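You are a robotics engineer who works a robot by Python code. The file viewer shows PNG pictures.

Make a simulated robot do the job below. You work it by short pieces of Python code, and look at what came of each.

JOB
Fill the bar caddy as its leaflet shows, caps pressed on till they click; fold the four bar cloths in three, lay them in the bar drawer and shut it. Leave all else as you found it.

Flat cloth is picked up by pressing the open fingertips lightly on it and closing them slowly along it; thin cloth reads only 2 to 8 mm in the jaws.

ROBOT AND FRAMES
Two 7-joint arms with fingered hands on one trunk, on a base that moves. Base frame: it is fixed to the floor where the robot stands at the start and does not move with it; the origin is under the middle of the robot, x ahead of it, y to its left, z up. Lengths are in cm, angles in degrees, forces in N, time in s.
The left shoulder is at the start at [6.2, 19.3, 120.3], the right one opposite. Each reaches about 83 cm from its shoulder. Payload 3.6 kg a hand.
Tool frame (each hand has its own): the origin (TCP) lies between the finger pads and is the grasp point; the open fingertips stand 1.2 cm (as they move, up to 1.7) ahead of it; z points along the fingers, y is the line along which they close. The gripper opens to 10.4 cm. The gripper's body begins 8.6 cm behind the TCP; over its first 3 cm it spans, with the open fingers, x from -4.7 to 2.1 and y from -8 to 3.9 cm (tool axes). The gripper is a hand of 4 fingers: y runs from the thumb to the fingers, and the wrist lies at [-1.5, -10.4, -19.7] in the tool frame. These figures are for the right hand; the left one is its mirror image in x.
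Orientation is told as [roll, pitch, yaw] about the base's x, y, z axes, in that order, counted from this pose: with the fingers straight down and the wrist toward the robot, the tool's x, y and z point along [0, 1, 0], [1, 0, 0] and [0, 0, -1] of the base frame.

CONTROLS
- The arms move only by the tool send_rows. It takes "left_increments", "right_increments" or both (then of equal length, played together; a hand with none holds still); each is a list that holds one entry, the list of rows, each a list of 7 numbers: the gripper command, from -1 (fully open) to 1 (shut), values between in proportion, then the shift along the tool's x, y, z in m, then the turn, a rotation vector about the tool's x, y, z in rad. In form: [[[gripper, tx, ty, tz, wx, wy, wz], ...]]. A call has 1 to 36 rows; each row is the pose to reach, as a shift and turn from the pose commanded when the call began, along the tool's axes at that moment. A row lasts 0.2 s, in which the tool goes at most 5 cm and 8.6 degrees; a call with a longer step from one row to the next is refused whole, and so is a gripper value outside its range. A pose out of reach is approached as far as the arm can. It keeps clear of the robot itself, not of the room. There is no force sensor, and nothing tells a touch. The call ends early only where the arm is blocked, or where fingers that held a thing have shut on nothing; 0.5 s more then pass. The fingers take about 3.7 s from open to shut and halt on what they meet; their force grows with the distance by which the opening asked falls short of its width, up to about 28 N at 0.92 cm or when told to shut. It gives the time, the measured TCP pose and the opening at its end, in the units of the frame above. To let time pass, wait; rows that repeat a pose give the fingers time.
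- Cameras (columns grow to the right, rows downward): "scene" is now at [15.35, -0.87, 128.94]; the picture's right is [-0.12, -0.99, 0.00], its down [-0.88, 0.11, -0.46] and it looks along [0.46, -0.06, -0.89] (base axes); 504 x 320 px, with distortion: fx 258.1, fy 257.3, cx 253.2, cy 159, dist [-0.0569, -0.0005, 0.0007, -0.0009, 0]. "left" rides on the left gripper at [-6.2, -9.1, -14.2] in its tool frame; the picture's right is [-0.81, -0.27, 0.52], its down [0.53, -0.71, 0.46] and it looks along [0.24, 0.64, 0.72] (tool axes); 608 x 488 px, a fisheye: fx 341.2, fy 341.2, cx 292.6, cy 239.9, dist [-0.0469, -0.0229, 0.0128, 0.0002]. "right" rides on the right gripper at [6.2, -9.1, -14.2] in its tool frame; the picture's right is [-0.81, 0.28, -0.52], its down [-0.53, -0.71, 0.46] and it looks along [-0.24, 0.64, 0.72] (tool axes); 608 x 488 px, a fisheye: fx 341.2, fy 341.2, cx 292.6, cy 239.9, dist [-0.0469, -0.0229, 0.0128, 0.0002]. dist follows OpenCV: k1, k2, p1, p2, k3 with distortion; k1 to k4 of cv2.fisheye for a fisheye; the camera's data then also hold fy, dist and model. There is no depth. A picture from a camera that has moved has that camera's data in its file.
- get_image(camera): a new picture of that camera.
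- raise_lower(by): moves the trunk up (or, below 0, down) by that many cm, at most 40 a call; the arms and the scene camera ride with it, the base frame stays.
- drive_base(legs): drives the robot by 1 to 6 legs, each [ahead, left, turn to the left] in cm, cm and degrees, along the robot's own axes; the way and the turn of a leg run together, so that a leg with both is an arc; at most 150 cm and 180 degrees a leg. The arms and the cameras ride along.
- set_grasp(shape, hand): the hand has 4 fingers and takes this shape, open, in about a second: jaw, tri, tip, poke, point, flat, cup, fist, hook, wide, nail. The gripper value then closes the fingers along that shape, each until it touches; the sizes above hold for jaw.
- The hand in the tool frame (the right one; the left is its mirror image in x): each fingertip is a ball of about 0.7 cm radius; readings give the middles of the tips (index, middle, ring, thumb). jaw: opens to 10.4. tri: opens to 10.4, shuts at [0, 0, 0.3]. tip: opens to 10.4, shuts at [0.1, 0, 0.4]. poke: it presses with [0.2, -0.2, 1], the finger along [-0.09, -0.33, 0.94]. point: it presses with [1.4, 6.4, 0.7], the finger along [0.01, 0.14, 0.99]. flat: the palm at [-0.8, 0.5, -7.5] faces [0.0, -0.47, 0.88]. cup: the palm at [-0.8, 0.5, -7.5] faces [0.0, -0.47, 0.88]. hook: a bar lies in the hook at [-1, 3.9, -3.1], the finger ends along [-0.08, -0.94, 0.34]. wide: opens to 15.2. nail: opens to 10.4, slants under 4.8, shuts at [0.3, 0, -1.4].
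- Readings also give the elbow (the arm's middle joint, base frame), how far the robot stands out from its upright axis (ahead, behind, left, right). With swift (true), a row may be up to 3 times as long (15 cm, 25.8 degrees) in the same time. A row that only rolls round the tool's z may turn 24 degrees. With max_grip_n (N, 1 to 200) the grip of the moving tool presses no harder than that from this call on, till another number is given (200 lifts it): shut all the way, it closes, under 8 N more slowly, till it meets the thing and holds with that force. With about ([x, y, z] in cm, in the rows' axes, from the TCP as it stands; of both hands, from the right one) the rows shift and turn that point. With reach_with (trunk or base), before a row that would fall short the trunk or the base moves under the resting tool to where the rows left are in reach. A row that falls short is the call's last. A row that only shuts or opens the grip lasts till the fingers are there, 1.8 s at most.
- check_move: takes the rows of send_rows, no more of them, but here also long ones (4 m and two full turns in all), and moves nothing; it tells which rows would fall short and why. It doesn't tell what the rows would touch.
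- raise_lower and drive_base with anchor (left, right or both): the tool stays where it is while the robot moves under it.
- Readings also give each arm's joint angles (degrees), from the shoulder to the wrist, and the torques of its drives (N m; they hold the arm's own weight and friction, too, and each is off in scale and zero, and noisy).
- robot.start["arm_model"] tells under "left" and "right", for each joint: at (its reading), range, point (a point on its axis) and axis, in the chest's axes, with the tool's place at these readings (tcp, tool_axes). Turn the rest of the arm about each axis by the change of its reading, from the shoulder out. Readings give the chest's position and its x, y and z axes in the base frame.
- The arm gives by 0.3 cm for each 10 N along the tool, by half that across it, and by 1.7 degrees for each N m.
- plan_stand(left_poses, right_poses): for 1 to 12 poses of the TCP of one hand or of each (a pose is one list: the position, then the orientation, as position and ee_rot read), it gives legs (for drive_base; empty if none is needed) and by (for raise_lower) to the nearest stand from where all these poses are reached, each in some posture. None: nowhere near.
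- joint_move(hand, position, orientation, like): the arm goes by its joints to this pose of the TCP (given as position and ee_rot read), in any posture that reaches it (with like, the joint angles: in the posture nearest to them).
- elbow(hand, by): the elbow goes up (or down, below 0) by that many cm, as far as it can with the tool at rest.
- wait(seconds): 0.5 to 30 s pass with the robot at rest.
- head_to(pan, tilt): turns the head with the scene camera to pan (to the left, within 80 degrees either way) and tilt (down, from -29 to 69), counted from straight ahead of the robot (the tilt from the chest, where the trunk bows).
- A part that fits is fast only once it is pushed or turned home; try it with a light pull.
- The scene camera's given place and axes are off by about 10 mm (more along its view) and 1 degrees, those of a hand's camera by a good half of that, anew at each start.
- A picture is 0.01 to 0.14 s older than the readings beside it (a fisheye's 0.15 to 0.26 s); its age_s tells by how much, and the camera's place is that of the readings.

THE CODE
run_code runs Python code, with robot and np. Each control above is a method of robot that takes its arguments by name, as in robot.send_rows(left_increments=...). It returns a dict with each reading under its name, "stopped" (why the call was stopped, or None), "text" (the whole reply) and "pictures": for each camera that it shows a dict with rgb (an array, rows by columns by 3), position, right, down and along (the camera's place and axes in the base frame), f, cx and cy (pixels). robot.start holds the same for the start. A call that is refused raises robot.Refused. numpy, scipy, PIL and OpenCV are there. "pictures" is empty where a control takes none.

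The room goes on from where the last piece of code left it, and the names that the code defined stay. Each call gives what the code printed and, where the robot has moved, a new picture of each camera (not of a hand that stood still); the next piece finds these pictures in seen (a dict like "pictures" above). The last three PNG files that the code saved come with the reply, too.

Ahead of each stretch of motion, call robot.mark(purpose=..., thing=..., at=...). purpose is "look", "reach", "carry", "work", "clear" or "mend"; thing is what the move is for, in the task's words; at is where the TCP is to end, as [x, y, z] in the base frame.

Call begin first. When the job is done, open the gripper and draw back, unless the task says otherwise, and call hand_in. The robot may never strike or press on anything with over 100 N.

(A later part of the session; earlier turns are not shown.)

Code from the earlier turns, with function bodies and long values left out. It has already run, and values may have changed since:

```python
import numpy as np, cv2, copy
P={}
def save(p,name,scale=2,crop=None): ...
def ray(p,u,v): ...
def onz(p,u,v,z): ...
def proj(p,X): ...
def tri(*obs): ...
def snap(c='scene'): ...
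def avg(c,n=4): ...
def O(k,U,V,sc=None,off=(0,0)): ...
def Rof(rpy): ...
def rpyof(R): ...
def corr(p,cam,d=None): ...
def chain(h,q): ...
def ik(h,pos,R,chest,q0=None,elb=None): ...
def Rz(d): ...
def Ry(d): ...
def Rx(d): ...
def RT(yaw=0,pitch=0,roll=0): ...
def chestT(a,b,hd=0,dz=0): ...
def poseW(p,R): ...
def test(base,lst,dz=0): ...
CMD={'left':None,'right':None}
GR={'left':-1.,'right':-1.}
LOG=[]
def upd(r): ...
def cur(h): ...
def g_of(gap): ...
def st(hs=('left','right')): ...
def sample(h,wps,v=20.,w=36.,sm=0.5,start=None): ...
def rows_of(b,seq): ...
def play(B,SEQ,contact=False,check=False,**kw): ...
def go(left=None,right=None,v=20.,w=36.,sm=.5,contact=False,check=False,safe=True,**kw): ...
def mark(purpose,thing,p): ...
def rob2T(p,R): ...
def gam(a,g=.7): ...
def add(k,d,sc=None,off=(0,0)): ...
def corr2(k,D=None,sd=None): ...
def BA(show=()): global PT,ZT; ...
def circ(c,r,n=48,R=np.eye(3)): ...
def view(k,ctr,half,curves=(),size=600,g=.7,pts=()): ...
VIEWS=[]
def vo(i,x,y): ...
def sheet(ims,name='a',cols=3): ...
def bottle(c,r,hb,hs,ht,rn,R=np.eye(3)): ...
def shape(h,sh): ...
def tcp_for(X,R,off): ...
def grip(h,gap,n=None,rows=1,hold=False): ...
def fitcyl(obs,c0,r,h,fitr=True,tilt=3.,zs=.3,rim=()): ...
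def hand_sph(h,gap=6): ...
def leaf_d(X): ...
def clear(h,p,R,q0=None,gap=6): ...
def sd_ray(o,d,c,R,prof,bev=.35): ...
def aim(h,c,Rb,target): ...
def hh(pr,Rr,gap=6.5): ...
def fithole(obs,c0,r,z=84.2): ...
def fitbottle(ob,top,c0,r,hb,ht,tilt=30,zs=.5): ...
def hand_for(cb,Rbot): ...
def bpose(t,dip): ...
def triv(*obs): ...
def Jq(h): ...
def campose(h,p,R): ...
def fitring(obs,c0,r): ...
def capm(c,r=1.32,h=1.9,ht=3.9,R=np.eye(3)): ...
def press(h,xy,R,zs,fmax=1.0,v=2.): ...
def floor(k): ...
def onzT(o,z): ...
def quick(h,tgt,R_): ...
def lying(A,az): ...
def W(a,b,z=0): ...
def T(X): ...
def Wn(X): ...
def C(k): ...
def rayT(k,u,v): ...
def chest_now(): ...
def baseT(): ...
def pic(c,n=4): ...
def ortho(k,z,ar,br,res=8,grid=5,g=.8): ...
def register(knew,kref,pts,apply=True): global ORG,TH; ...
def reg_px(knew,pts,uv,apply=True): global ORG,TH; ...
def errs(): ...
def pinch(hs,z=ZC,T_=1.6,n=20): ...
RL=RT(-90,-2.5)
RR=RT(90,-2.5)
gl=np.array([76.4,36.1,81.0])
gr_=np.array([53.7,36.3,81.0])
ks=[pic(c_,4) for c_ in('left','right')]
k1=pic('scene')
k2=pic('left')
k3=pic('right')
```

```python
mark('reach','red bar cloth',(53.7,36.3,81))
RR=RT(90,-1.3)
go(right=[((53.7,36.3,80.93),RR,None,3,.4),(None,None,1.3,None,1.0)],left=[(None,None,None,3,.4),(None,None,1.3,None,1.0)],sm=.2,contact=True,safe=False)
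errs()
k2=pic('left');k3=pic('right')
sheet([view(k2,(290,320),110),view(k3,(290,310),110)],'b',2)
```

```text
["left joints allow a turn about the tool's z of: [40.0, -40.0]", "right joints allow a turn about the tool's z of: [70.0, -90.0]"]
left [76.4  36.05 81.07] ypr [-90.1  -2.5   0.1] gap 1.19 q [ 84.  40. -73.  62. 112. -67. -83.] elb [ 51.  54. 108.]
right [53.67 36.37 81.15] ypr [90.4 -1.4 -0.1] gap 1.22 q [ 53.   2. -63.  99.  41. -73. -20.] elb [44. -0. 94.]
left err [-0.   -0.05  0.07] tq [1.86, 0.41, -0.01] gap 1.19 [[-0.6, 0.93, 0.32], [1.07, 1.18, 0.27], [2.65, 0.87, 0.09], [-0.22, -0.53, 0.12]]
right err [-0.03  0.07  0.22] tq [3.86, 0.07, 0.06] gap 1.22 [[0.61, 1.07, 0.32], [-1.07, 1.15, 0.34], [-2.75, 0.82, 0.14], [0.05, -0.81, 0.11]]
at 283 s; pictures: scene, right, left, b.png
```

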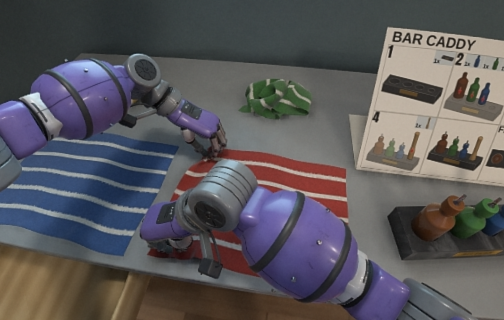

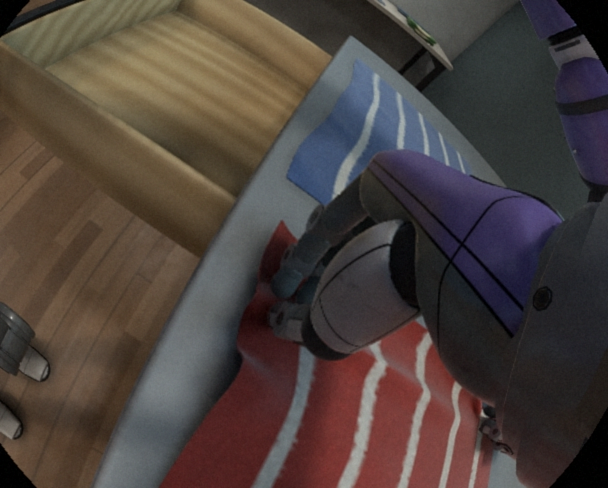

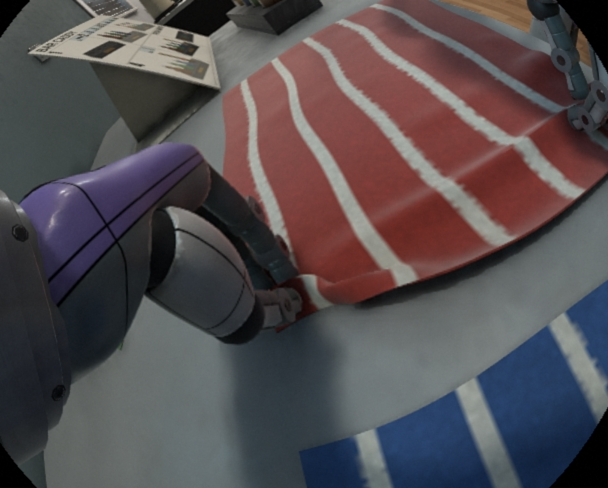

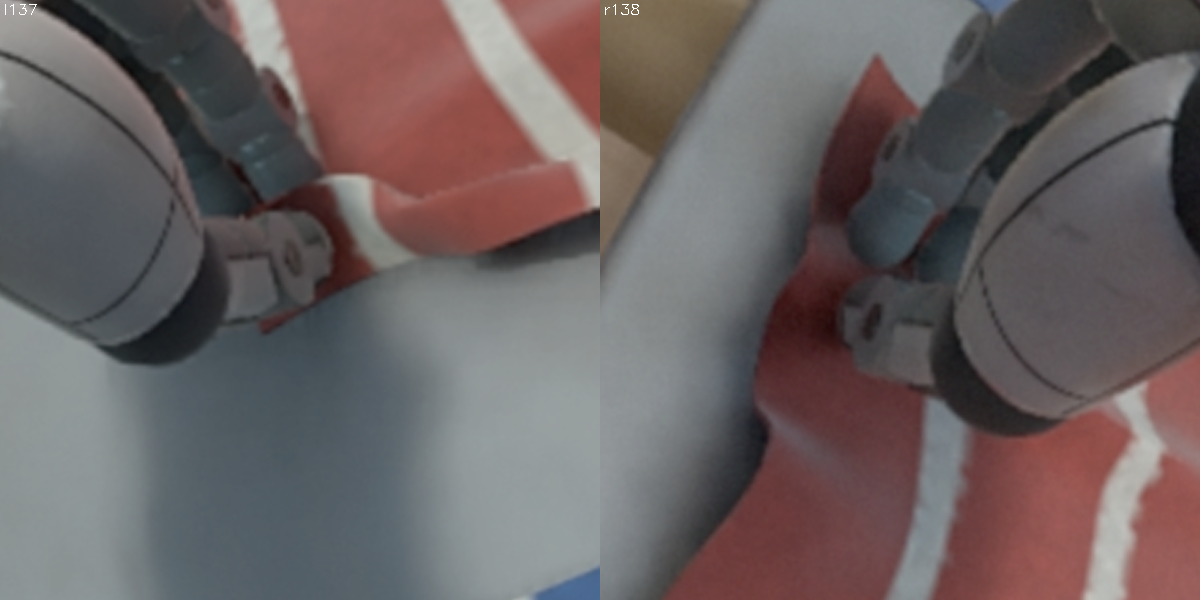

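```python
print(LOG[-1])
r=robot.get_image(camera='left');print(r['text'] if 'text' in r else r.keys())
print(GR,CMD)
```

```text
t: 282.7
left_position: [84.4, 4.09, 81.07]
left_ee_rot: [0.1, -2.5, -112.6]
left_finger_gap: 1.19
left_shape: jaw
left_fingertips: [[-0.6, 0.93, 0.32], [1.07, 1.18, 0.27], [2.65, 0.87, 0.09], [-0.22, -0.53, 0.12]]
left_joint angles: [84.3, 40.1, -72.6, 61.5, 111.6, -66.6, -83.2]
left_joint torques: [17.38, 5.91, 8.4, 1.86, 0.41, -0.01, 0.02]
left_elbow: [67.9, 30.8, 108.0]
right_position: [63.53, 13.09, 81.15]
right_ee_rot: [-0.1, -1.4, 67.9]
right_finger_gap: 1.22
right_shape: jaw
right_fingertips: [[0.61, 1.07, 0.32], [-1.07, 1.15, 0.34], [-2.75, 0.82, 0.14], [0.05, -0.81, 0.11]]
right_joint angles: [53.4, 1.6, -63.3, 99.4, 40.7, -73.3, -20.4]
right_joint torques: [8.49, -4.41, 2.1, 3.86, 0.07, 0.06, -0.07]
right_elbow: [40.8, -17.2, 93.5]
left joints allow a turn about the tool's z of: [40.0, -40.0]
right joints allow a turn about the tool's z of: [70.0, -90.0]
trunk travel left (down, up): [-43.5, 10.2]
robot x, y, heading: [26.87, 7.4, -22.7]
stands out: [60.0, 26.0, 44.0, 26.0]
chest position: [31.06, 5.84, 121.2]
chest axes: [[0.8364, -0.3491, -0.4225], [0.3853, 0.9228, 0.0001], [0.3899, -0.1629, 0.9064]]
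head pan, tilt: [8.0, 51.9]
taken
{'left': 0.75, 'right': 0.75} {'left': (array([76.4, 36.1, 81. ]), array([[ 1.  ,  0.  ,  0.  ],
       [ 0.  , -1.  , -0.04],
       [ 0.  ,  0.04, -1.  ]])), 'right': (array([53.7 , 36.3 , 80.93]), array([[-1.  ,  0.  ,  0.  ],
       [ 0.  ,  1.  ,  0.02],
       [ 0.  ,  0.02, -1.  ]]))}
at 283 s; pictures: none, as the robot has not moved
```

```python
mark('mend','red bar cloth',(53.9,35.3,82.6))
RR=RT(90,-1.2)
go(right=[((53.7,36.3,82.6),RR,1.6,5),((53.9,35.3,82.6),None,6.8)],left=[(None,None,0,None,.8)],sm=.2,contact=True,safe=False)
errs()
k1=pic('scene');k2=pic('left');k3=pic('right')
sheet([view(k2,(290,320),110),ortho(k3,80,(46,66),(24,44),30,2)],'b',2)
```

```text
["left joints allow a turn about the tool's z of: [40.0, -40.0]", "right joints allow a turn about the tool's z of: [80.0, -100.0]"]
left [76.45 36.05 81.13] ypr [-90.   -2.6   0.2] gap 0.58 q [ 84.  40. -73.  62. 112. -67. -83.] elb [ 51.  54. 108.]
right [53.87 35.33 82.66] ypr [90.4 -1.2 -0.1] gap 6.69 q [ 54.   3. -62. 103.  42. -76. -19.] elb [45. -1. 94.]
left err [ 0.05 -0.05  0.13] tq [1.88, 0.31, -0.17] gap 0.58 [[-0.69, 0.95, 0.3], [1.08, 0.94, 0.37], [2.83, 0.64, 0.02], [-0.13, -0.5, 0.19]]
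right err [-0.03  0.03  0.06] tq [5.6, 0.24, 0.61] gap 6.69 [[0.58, 4.12, 0.36], [-1.14, 4.11, 0.34], [-2.81, 4.06, 0.01], [0.06, -4.15, 0.2]]
at 286 s; pictures: scene, right, left, b.png
```

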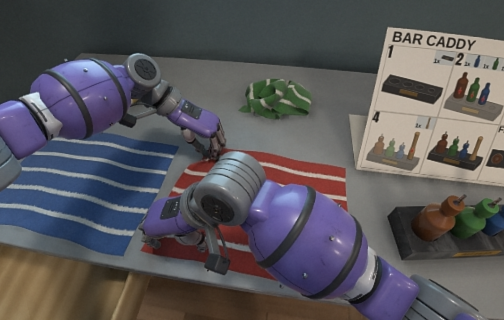

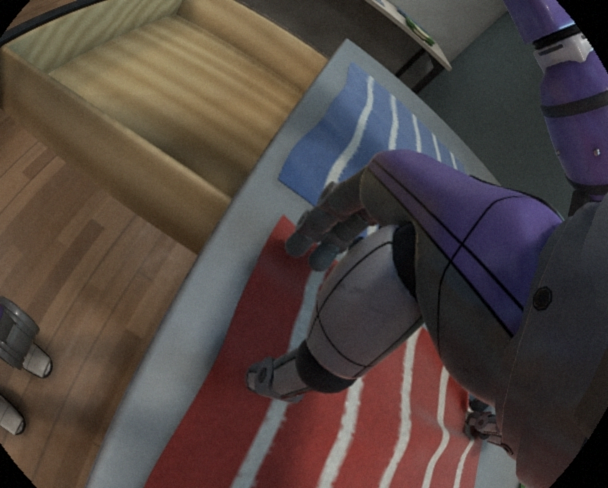

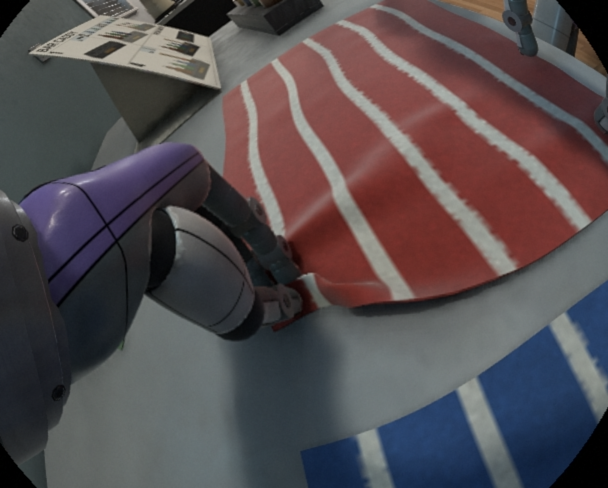

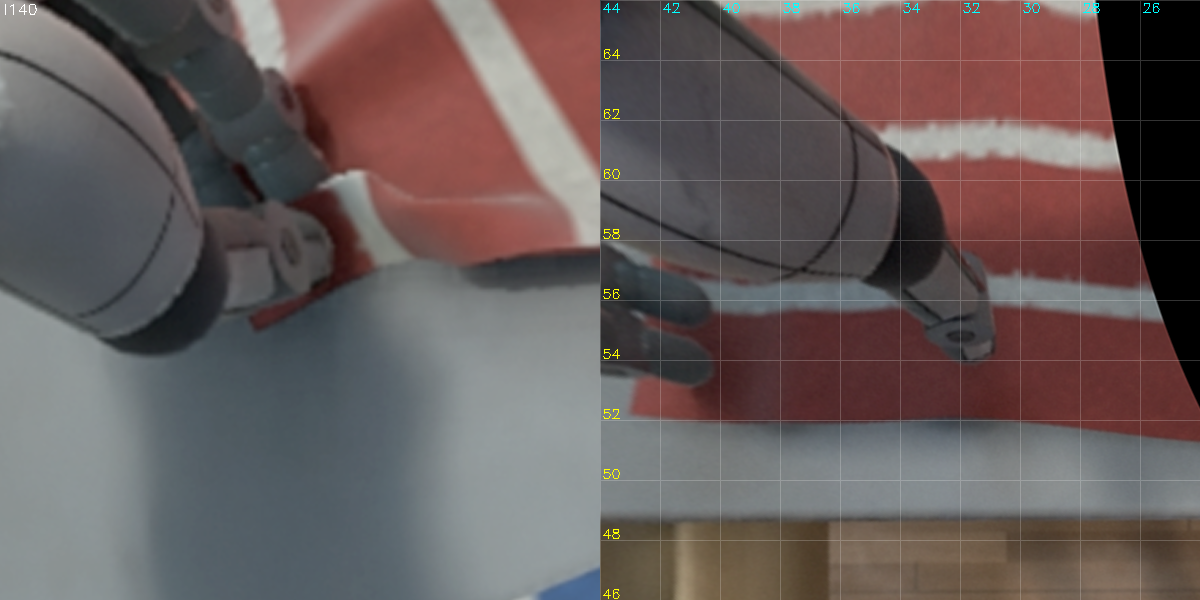

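```python
mark('reach','red bar cloth',(54.2,37.2,81))
go(right=[((54.2,37.2,82.2),RR,None,8),((54.2,37.2,81.05),None,None,3),(None,None,None,None,.3),(None,None,3.0,None,1.8)],sm=.2,contact=True,safe=False)
errs()
k3=pic('right');k2=pic('left')
sheet([view(k2,(520,130),110),view(k3,(290,310),110)],'b',2)
```

```text
["right joints allow a turn about the tool's z of: [70.0, -90.0]"]
right [54.16 37.24 81.18] ypr [90.4 -1.3 -0.1] gap 2.21 q [ 54.   0. -63.  97.  41. -73. -21.] elb [45.  1. 94.]
left err [ 0.04 -0.04  0.14] tq [1.42, 0.38, -0.19] gap 0.58 [[-0.69, 0.95, 0.3], [1.08, 0.94, 0.37], [2.73, 0.63, 0.0], [-0.13, -0.5, 0.19]]
right err [-0.04  0.04  0.13] tq [4.94, 0.09, 0.23] gap 2.21 [[0.64, 1.67, 0.3], [-1.08, 1.85, 0.31], [-2.69, 1.5, -0.02], [-0.05, -1.17, 0.07]]
at 291 s; pictures: scene, right, b.png
```

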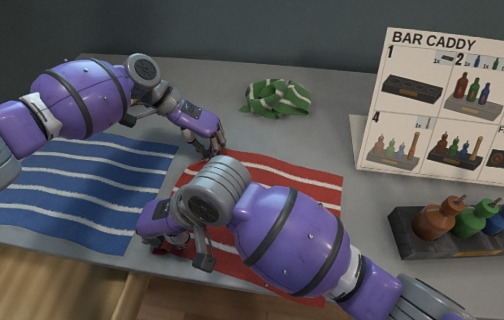

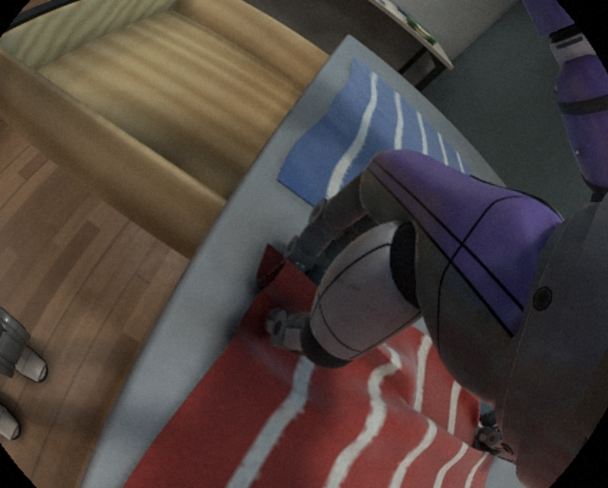

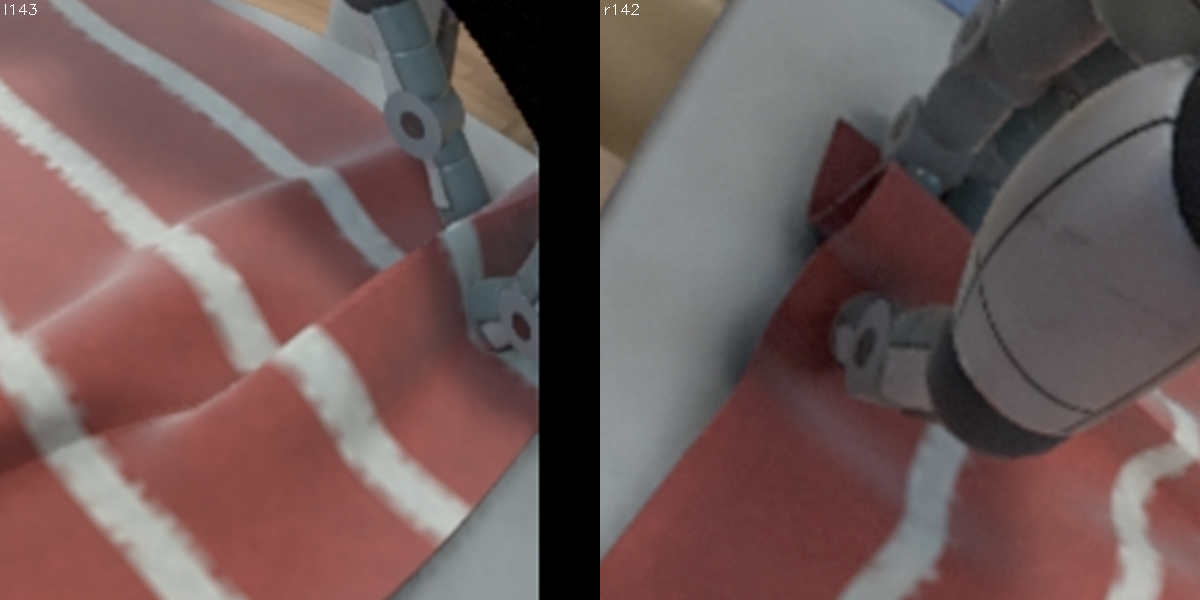

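```python
k3=pic('right',8);k2=pic('left',8);k1=pic('scene',8)
VIEWS.clear()
sheet([view(k3,(262,300),70,size=800,g=.55),view(k2,(440,200),170,size=800)],'b',2)
save(ortho(k1,80,(44,84),(-4,50),18,2),'a')
```

```text
at 291 s; pictures: b.png, a.png
```

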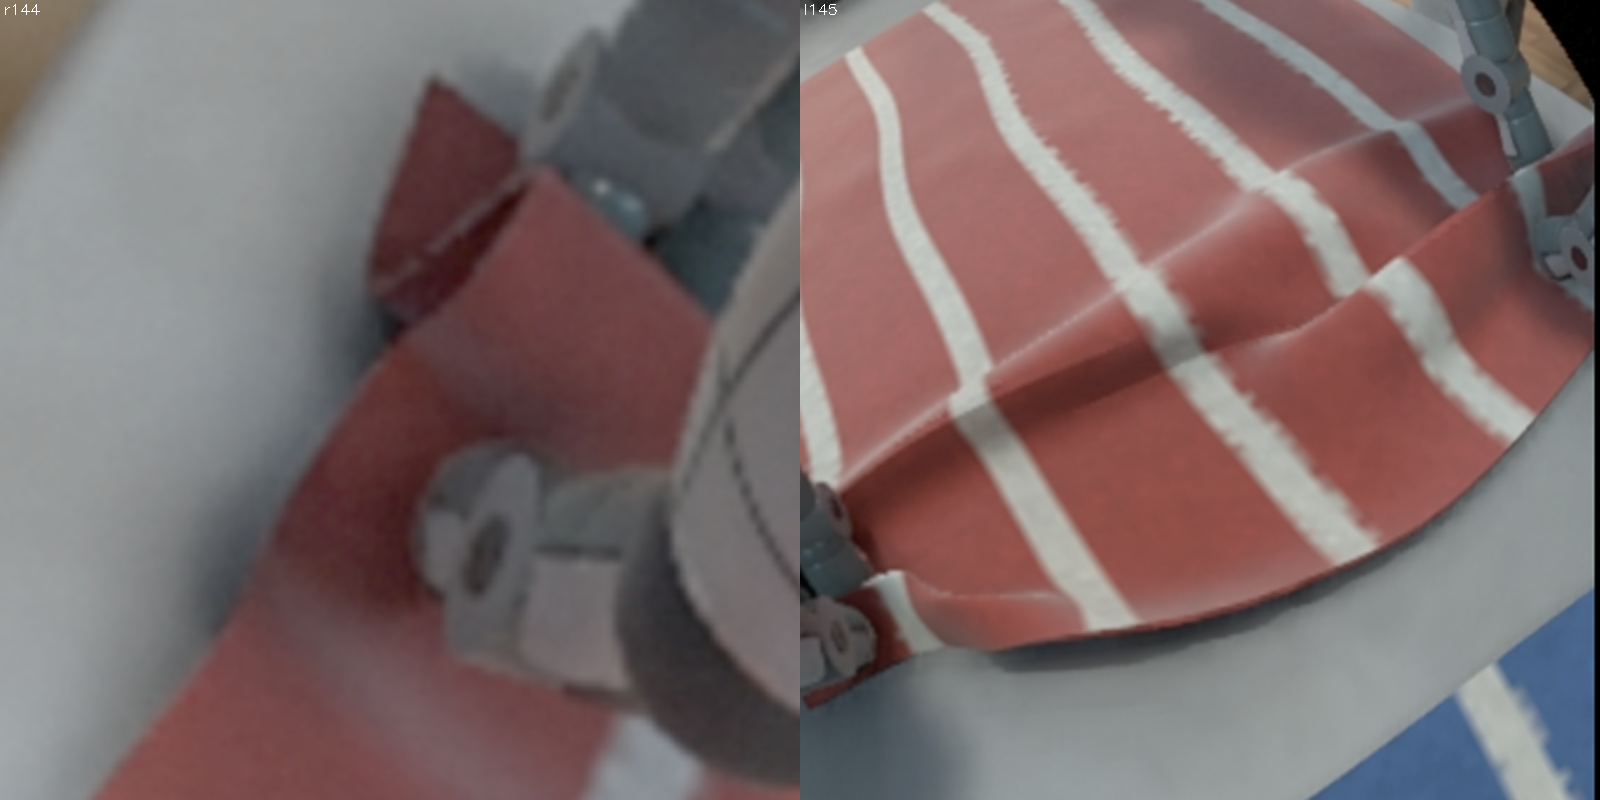

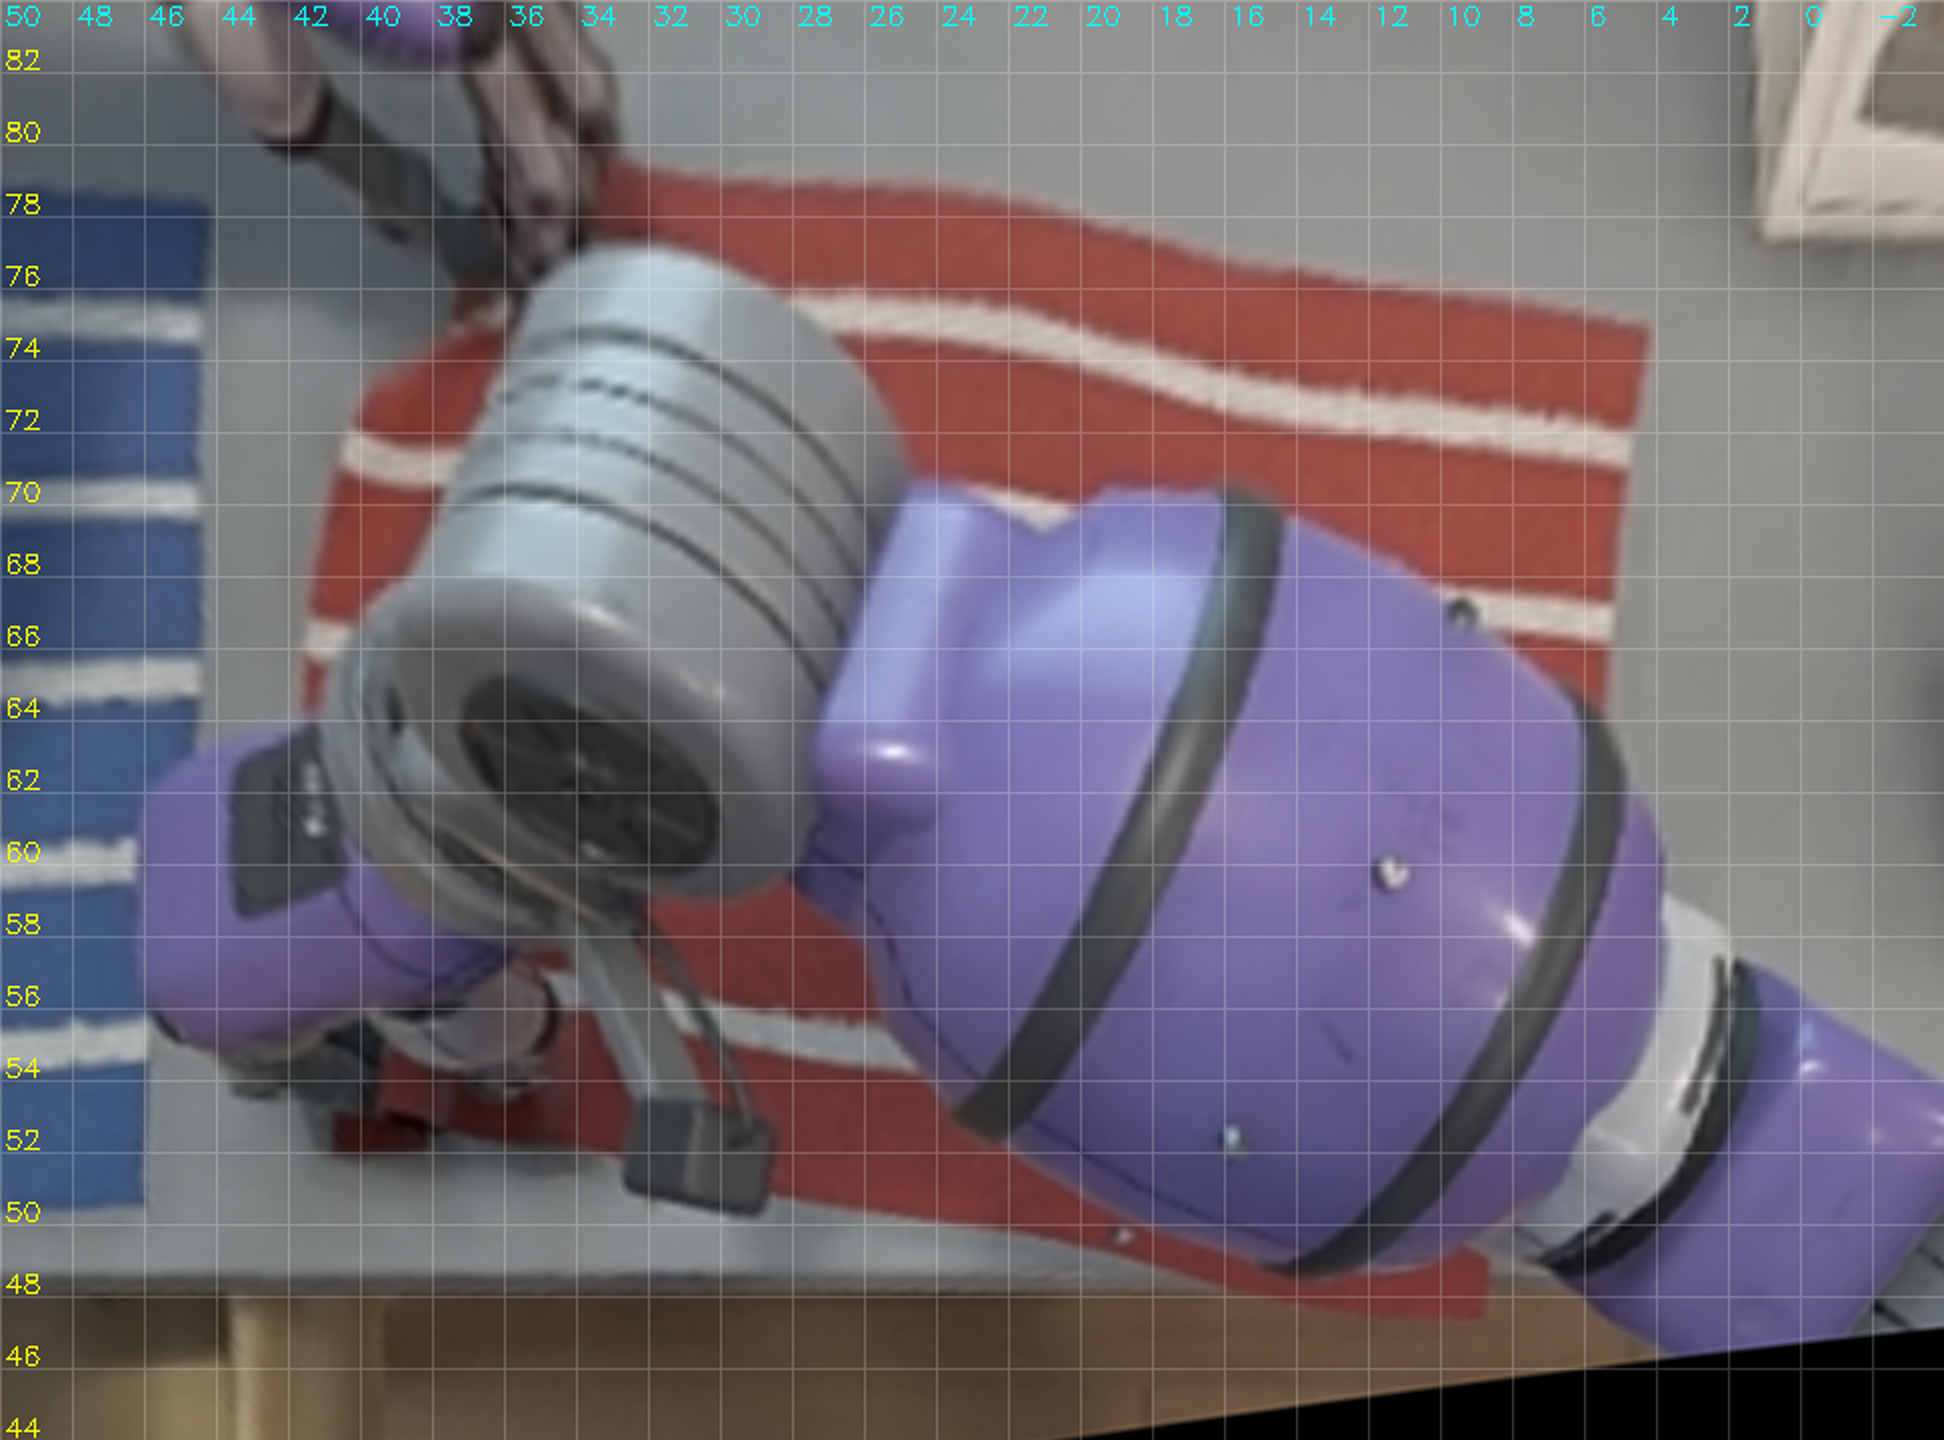

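```python
mark('work','red bar cloth',(77.6,38.8,81.3))
RL=RT(-90,-1.2)
go(right=[(None,None,0,None,1.0),((54.4,37.0,82.0),None,None,4),((55.6,37.2,82.0),None,None,4,1.0),((55.6,37.2,81.3),None,None,4)],
   left=[(None,None,0,None,1.0),((76.6,36.4,82.0),RL,None,4),((77.9,39.3,82.0),None,None,4,1.0),((77.9,39.3,81.3),None,None,4)],sm=.3,contact=True,safe=False)
errs()
k1=pic('scene',4)
save(ortho(k1,80,(44,84),(-4,50),14,2),'a')
```

```text
["left joints allow a turn about the tool's z of: [30.0, -50.0]", "right joints allow a turn about the tool's z of: [70.0, -80.0]"]
left [77.88 39.28 81.33] ypr [-90.   -1.4   0. ] gap 0.57 q [ 86.  38. -71.  53. 112. -71. -89.] elb [ 52.  54. 108.]
right [55.56 37.24 81.33] ypr [90.4 -1.2 -0.1] gap 0.6 q [ 56.  -0. -62.  95.  42. -73. -22.] elb [45.  1. 94.]
left err [-0.02 -0.02  0.03] tq [1.86, 0.59, -0.16] gap 0.57 [[-0.69, 0.95, 0.3], [1.08, 0.94, 0.37], [2.73, 0.63, 0.0], [-0.13, -0.5, 0.19]]
right err [-0.04  0.04  0.03] tq [5.81, 0.27, 0.53] gap 0.6 [[0.58, 1.09, 0.4], [-0.94, 0.94, 0.3], [-2.72, 0.64, -0.04], [0.19, -0.31, -0.01]]
at 294 s; pictures: scene, right, left, a.png
```

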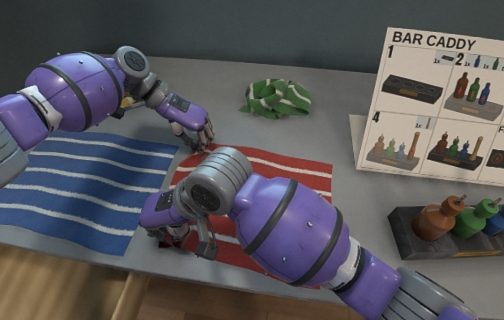

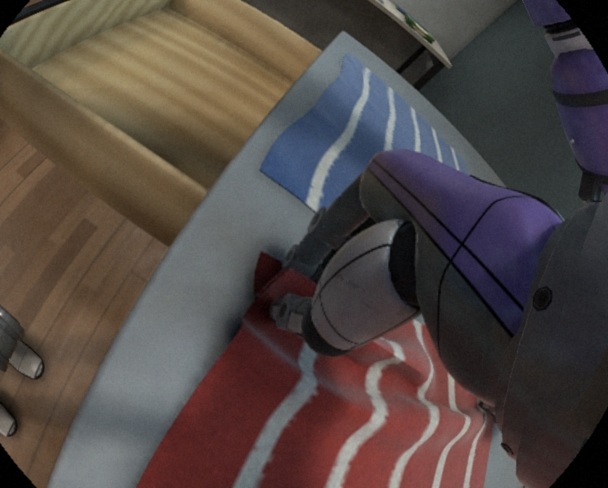

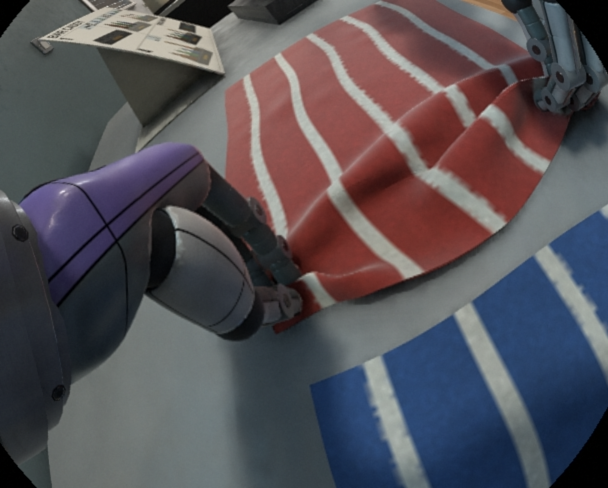

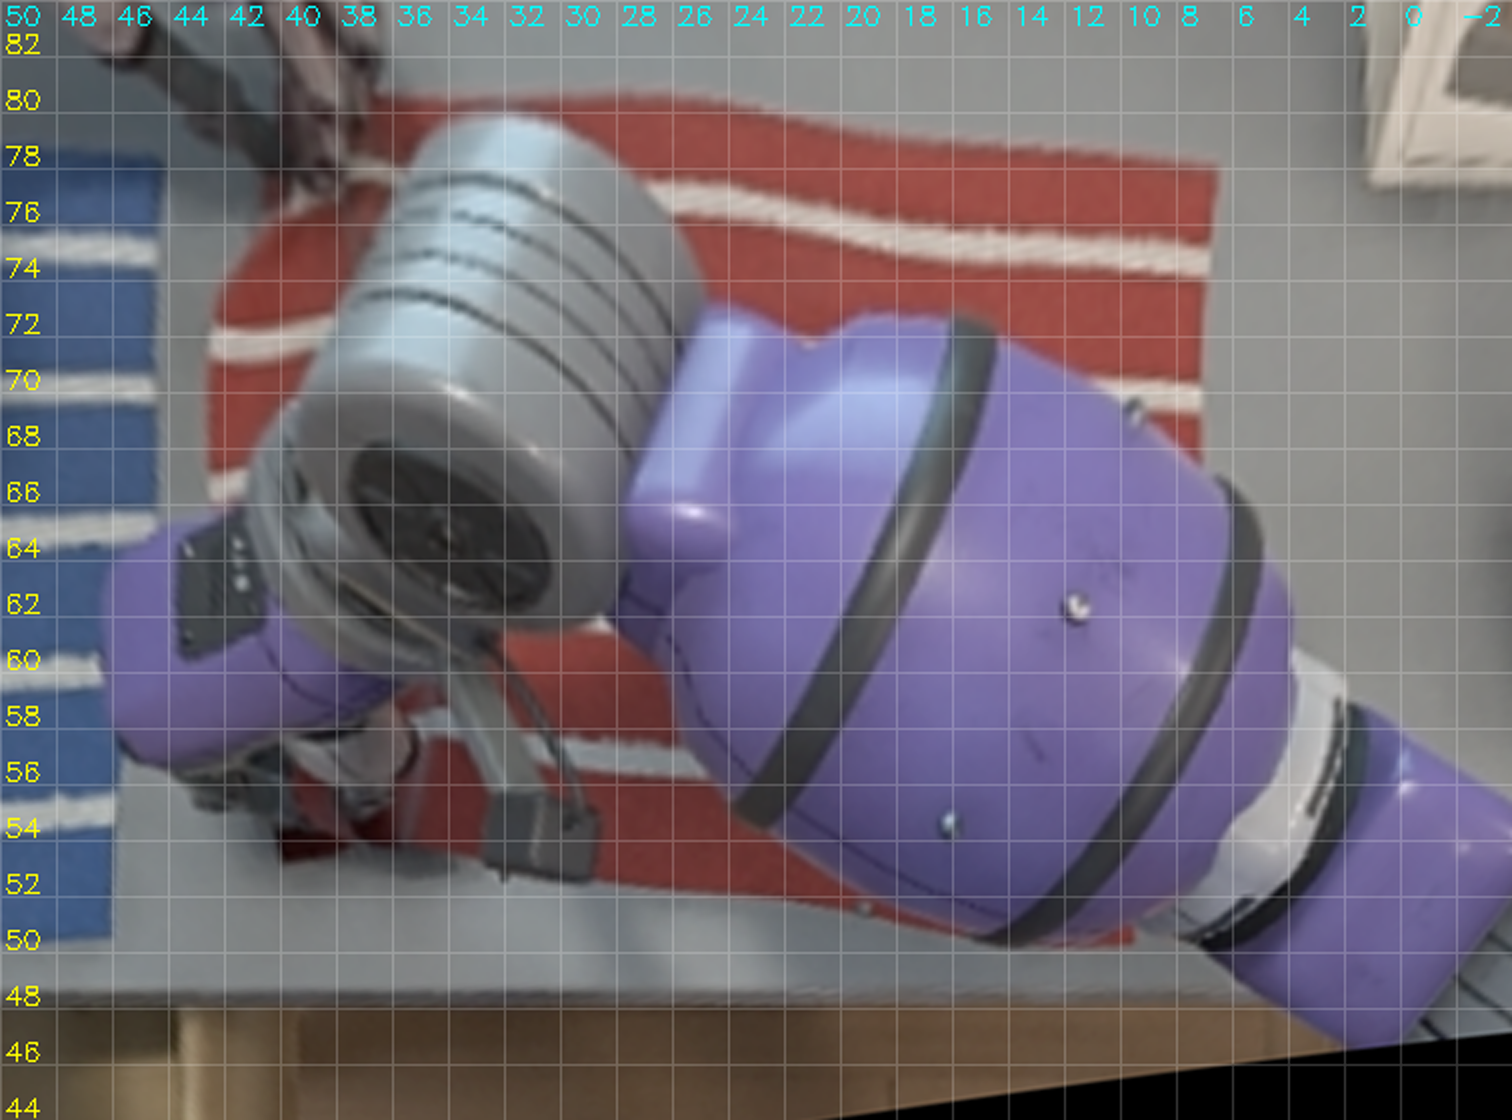

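```python
mark('reach','red bar cloth',(76.5,18,83))
go(right=[((55.6,37.2,81.25),None,6.7),((55.5,36.8,83.5),None,None,8),((54.0,19.5,84),None,None,18)],
   left=[((77.9,39.3,81.2),None,6.7),((77.8,38.8,83.5),None,None,8),((75.8,17.5,84),None,None,22)],sm=.4)
k1=pic('scene',4);k2=pic('left');k3=pic('right')
save(ortho(k1,80,(44,84),(-4,50),14,2),'a')
sheet([ortho(k2,80,(46,84),(-2,48),14,2),ortho(k3,80,(46,84),(-2,48),14,2)],'b',2)
```

```text
21 rows: every row is in reach
["left joints allow a turn about the tool's z of: [50.0, -200.0]", "right joints allow a turn about the tool's z of: [110.0, -200.0]"]
left [75.79 17.4  84.04] ypr [-90.   -1.4   0. ] gap 6.56 q [ 91.  24. -81.  70. 101. -56. -56.] elb [ 56.  47. 109.]
right [54.01 19.56 84.02] ypr [90.4 -1.3 -0.1] gap 6.69 q [ 49.  29. -51. 123.  56. -77. -26.] elb [ 41. -15.  95.]
at 301 s; pictures: scene, right, left, a.png, b.png
```

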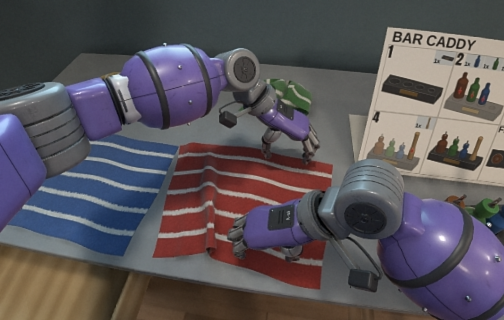

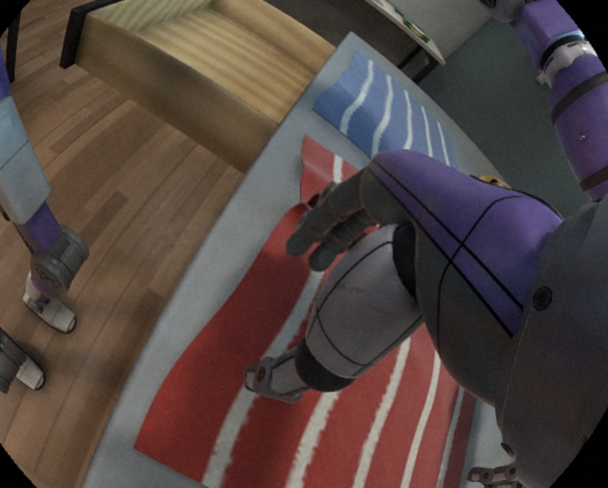

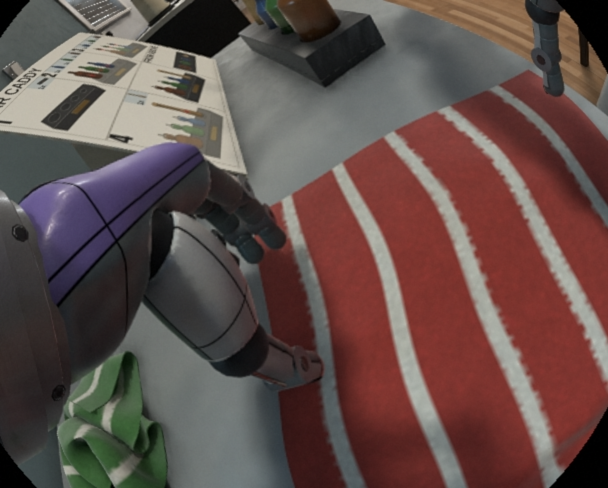

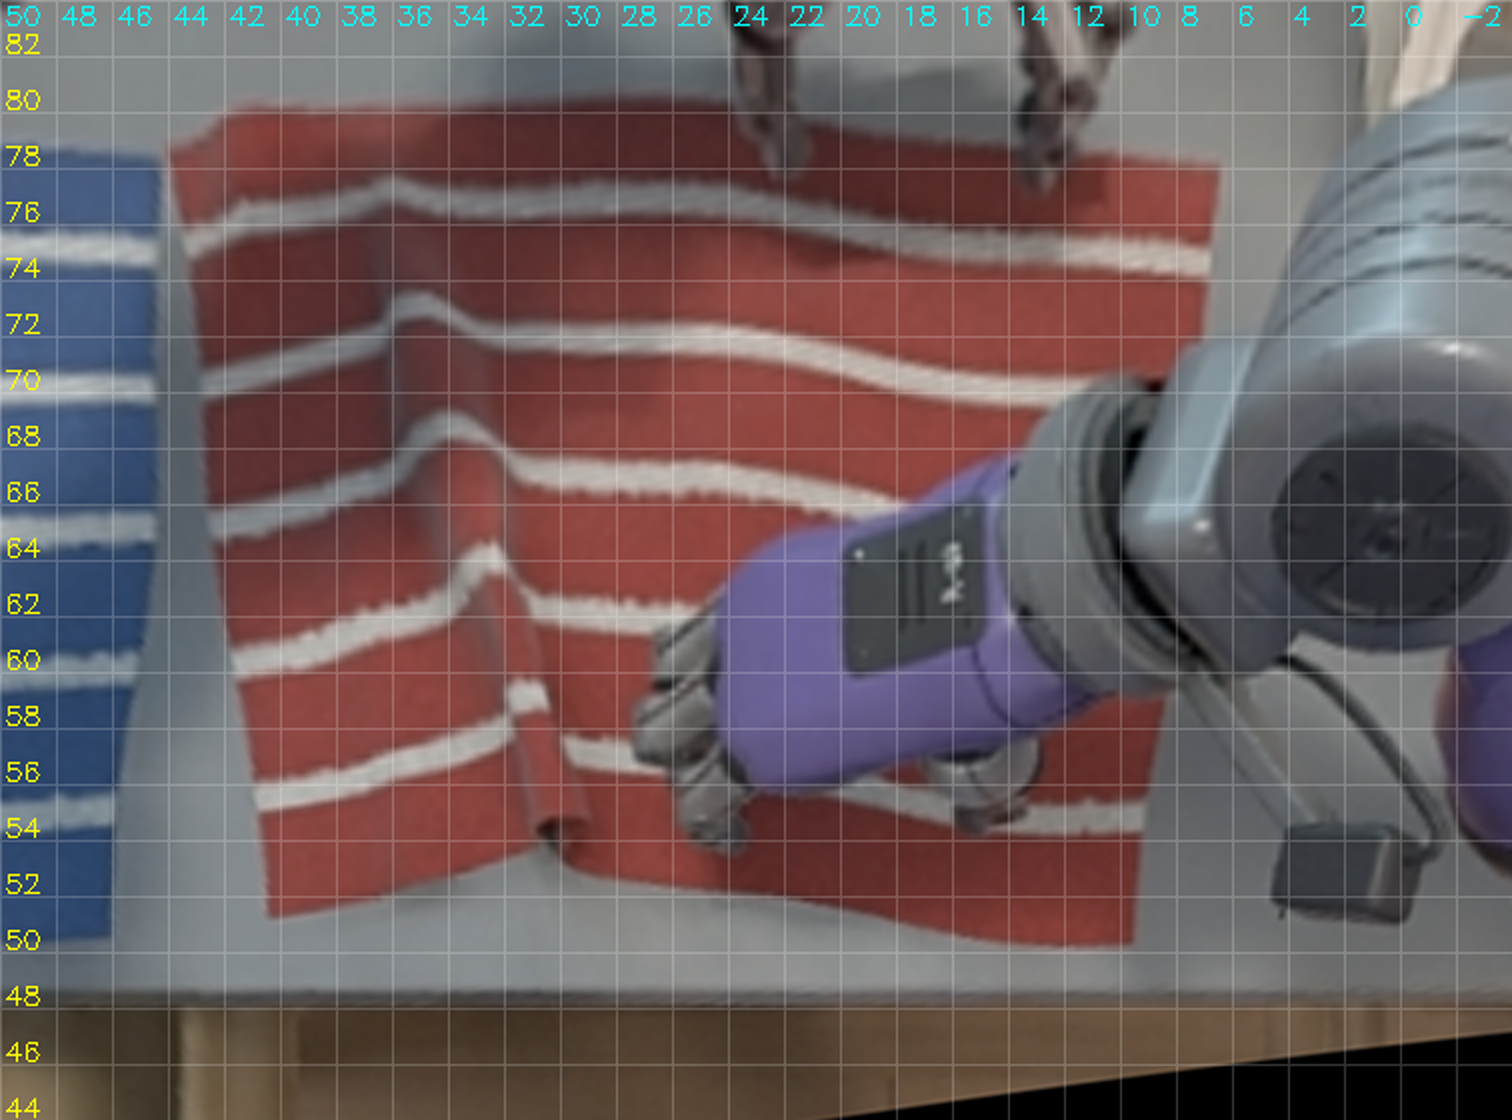

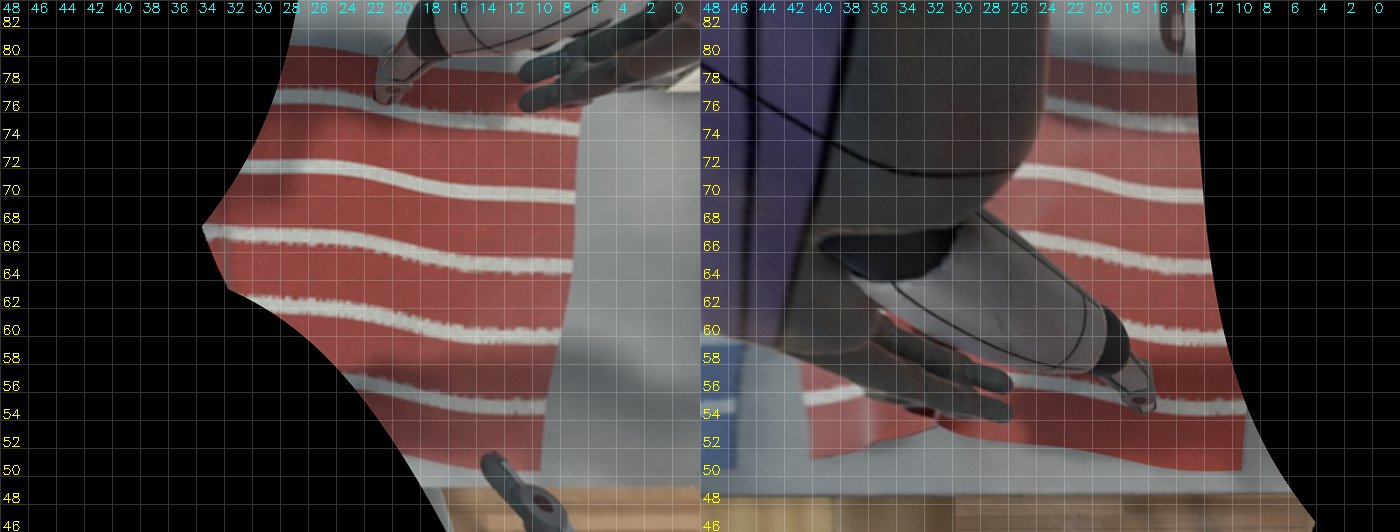

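```python
mark('reach','red bar cloth',(76.3,19.4,81))
RL=RT(-96.7,-1.2);RR=RT(83.3,-1.2)
go(right=[((54.2,22.0,82.2),RR,None,10,.4),((54.2,22.0,81.05),None,None,3),(None,None,None,None,.2),(None,None,0,None,3.0)],
   left=[((76.2,19.4,82.2),RL,None,10,.4),((76.2,19.4,80.97),None,None,3),(None,None,None,None,.2),(None,None,0,None,3.0)],sm=.2,contact=True)
errs()
k1=pic('scene',4);k2=pic('left');k3=pic('right')
save(ortho(k1,80,(44,84),(-4,50),14,2),'a')
sheet([view(k2,(330,280),150),view(k3,(290,310),150)],'b',2)
```

```text
22 rows: every row is in reach
["left joints allow a turn about the tool's z of: [30.0, -200.0]", "right joints allow a turn about the tool's z of: [80.0, -200.0]"]
left [76.23 19.49 81.09] ypr [-96.3  -1.1   0. ] gap 0.93 q [ 88.  22. -79.  61. 105. -61. -71.] elb [ 55.  46. 107.]
right [54.2  22.01 81.23] ypr [83.  -1.4  0.1] gap 0.72 q [ 46.  25. -53. 120.  46. -73. -20.] elb [ 40. -13.  94.]
left err [0.03 0.09 0.12] tq [1.9, 0.13, -0.1] gap 0.93 [[-0.61, 1.21, 0.28], [1.1, 0.85, 0.22], [2.8, 0.93, 0.01], [-0.17, -0.11, -0.14]]
right err [-0.    0.01  0.18] tq [4.25, 0.11, 0.13] gap 0.72 [[0.6, 1.09, 0.44], [-1.14, 0.88, 0.18], [-2.8, 0.72, 0.16], [0.14, -0.2, -0.03]]
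at 312 s; pictures: scene, right, left, a.png, b.png
```

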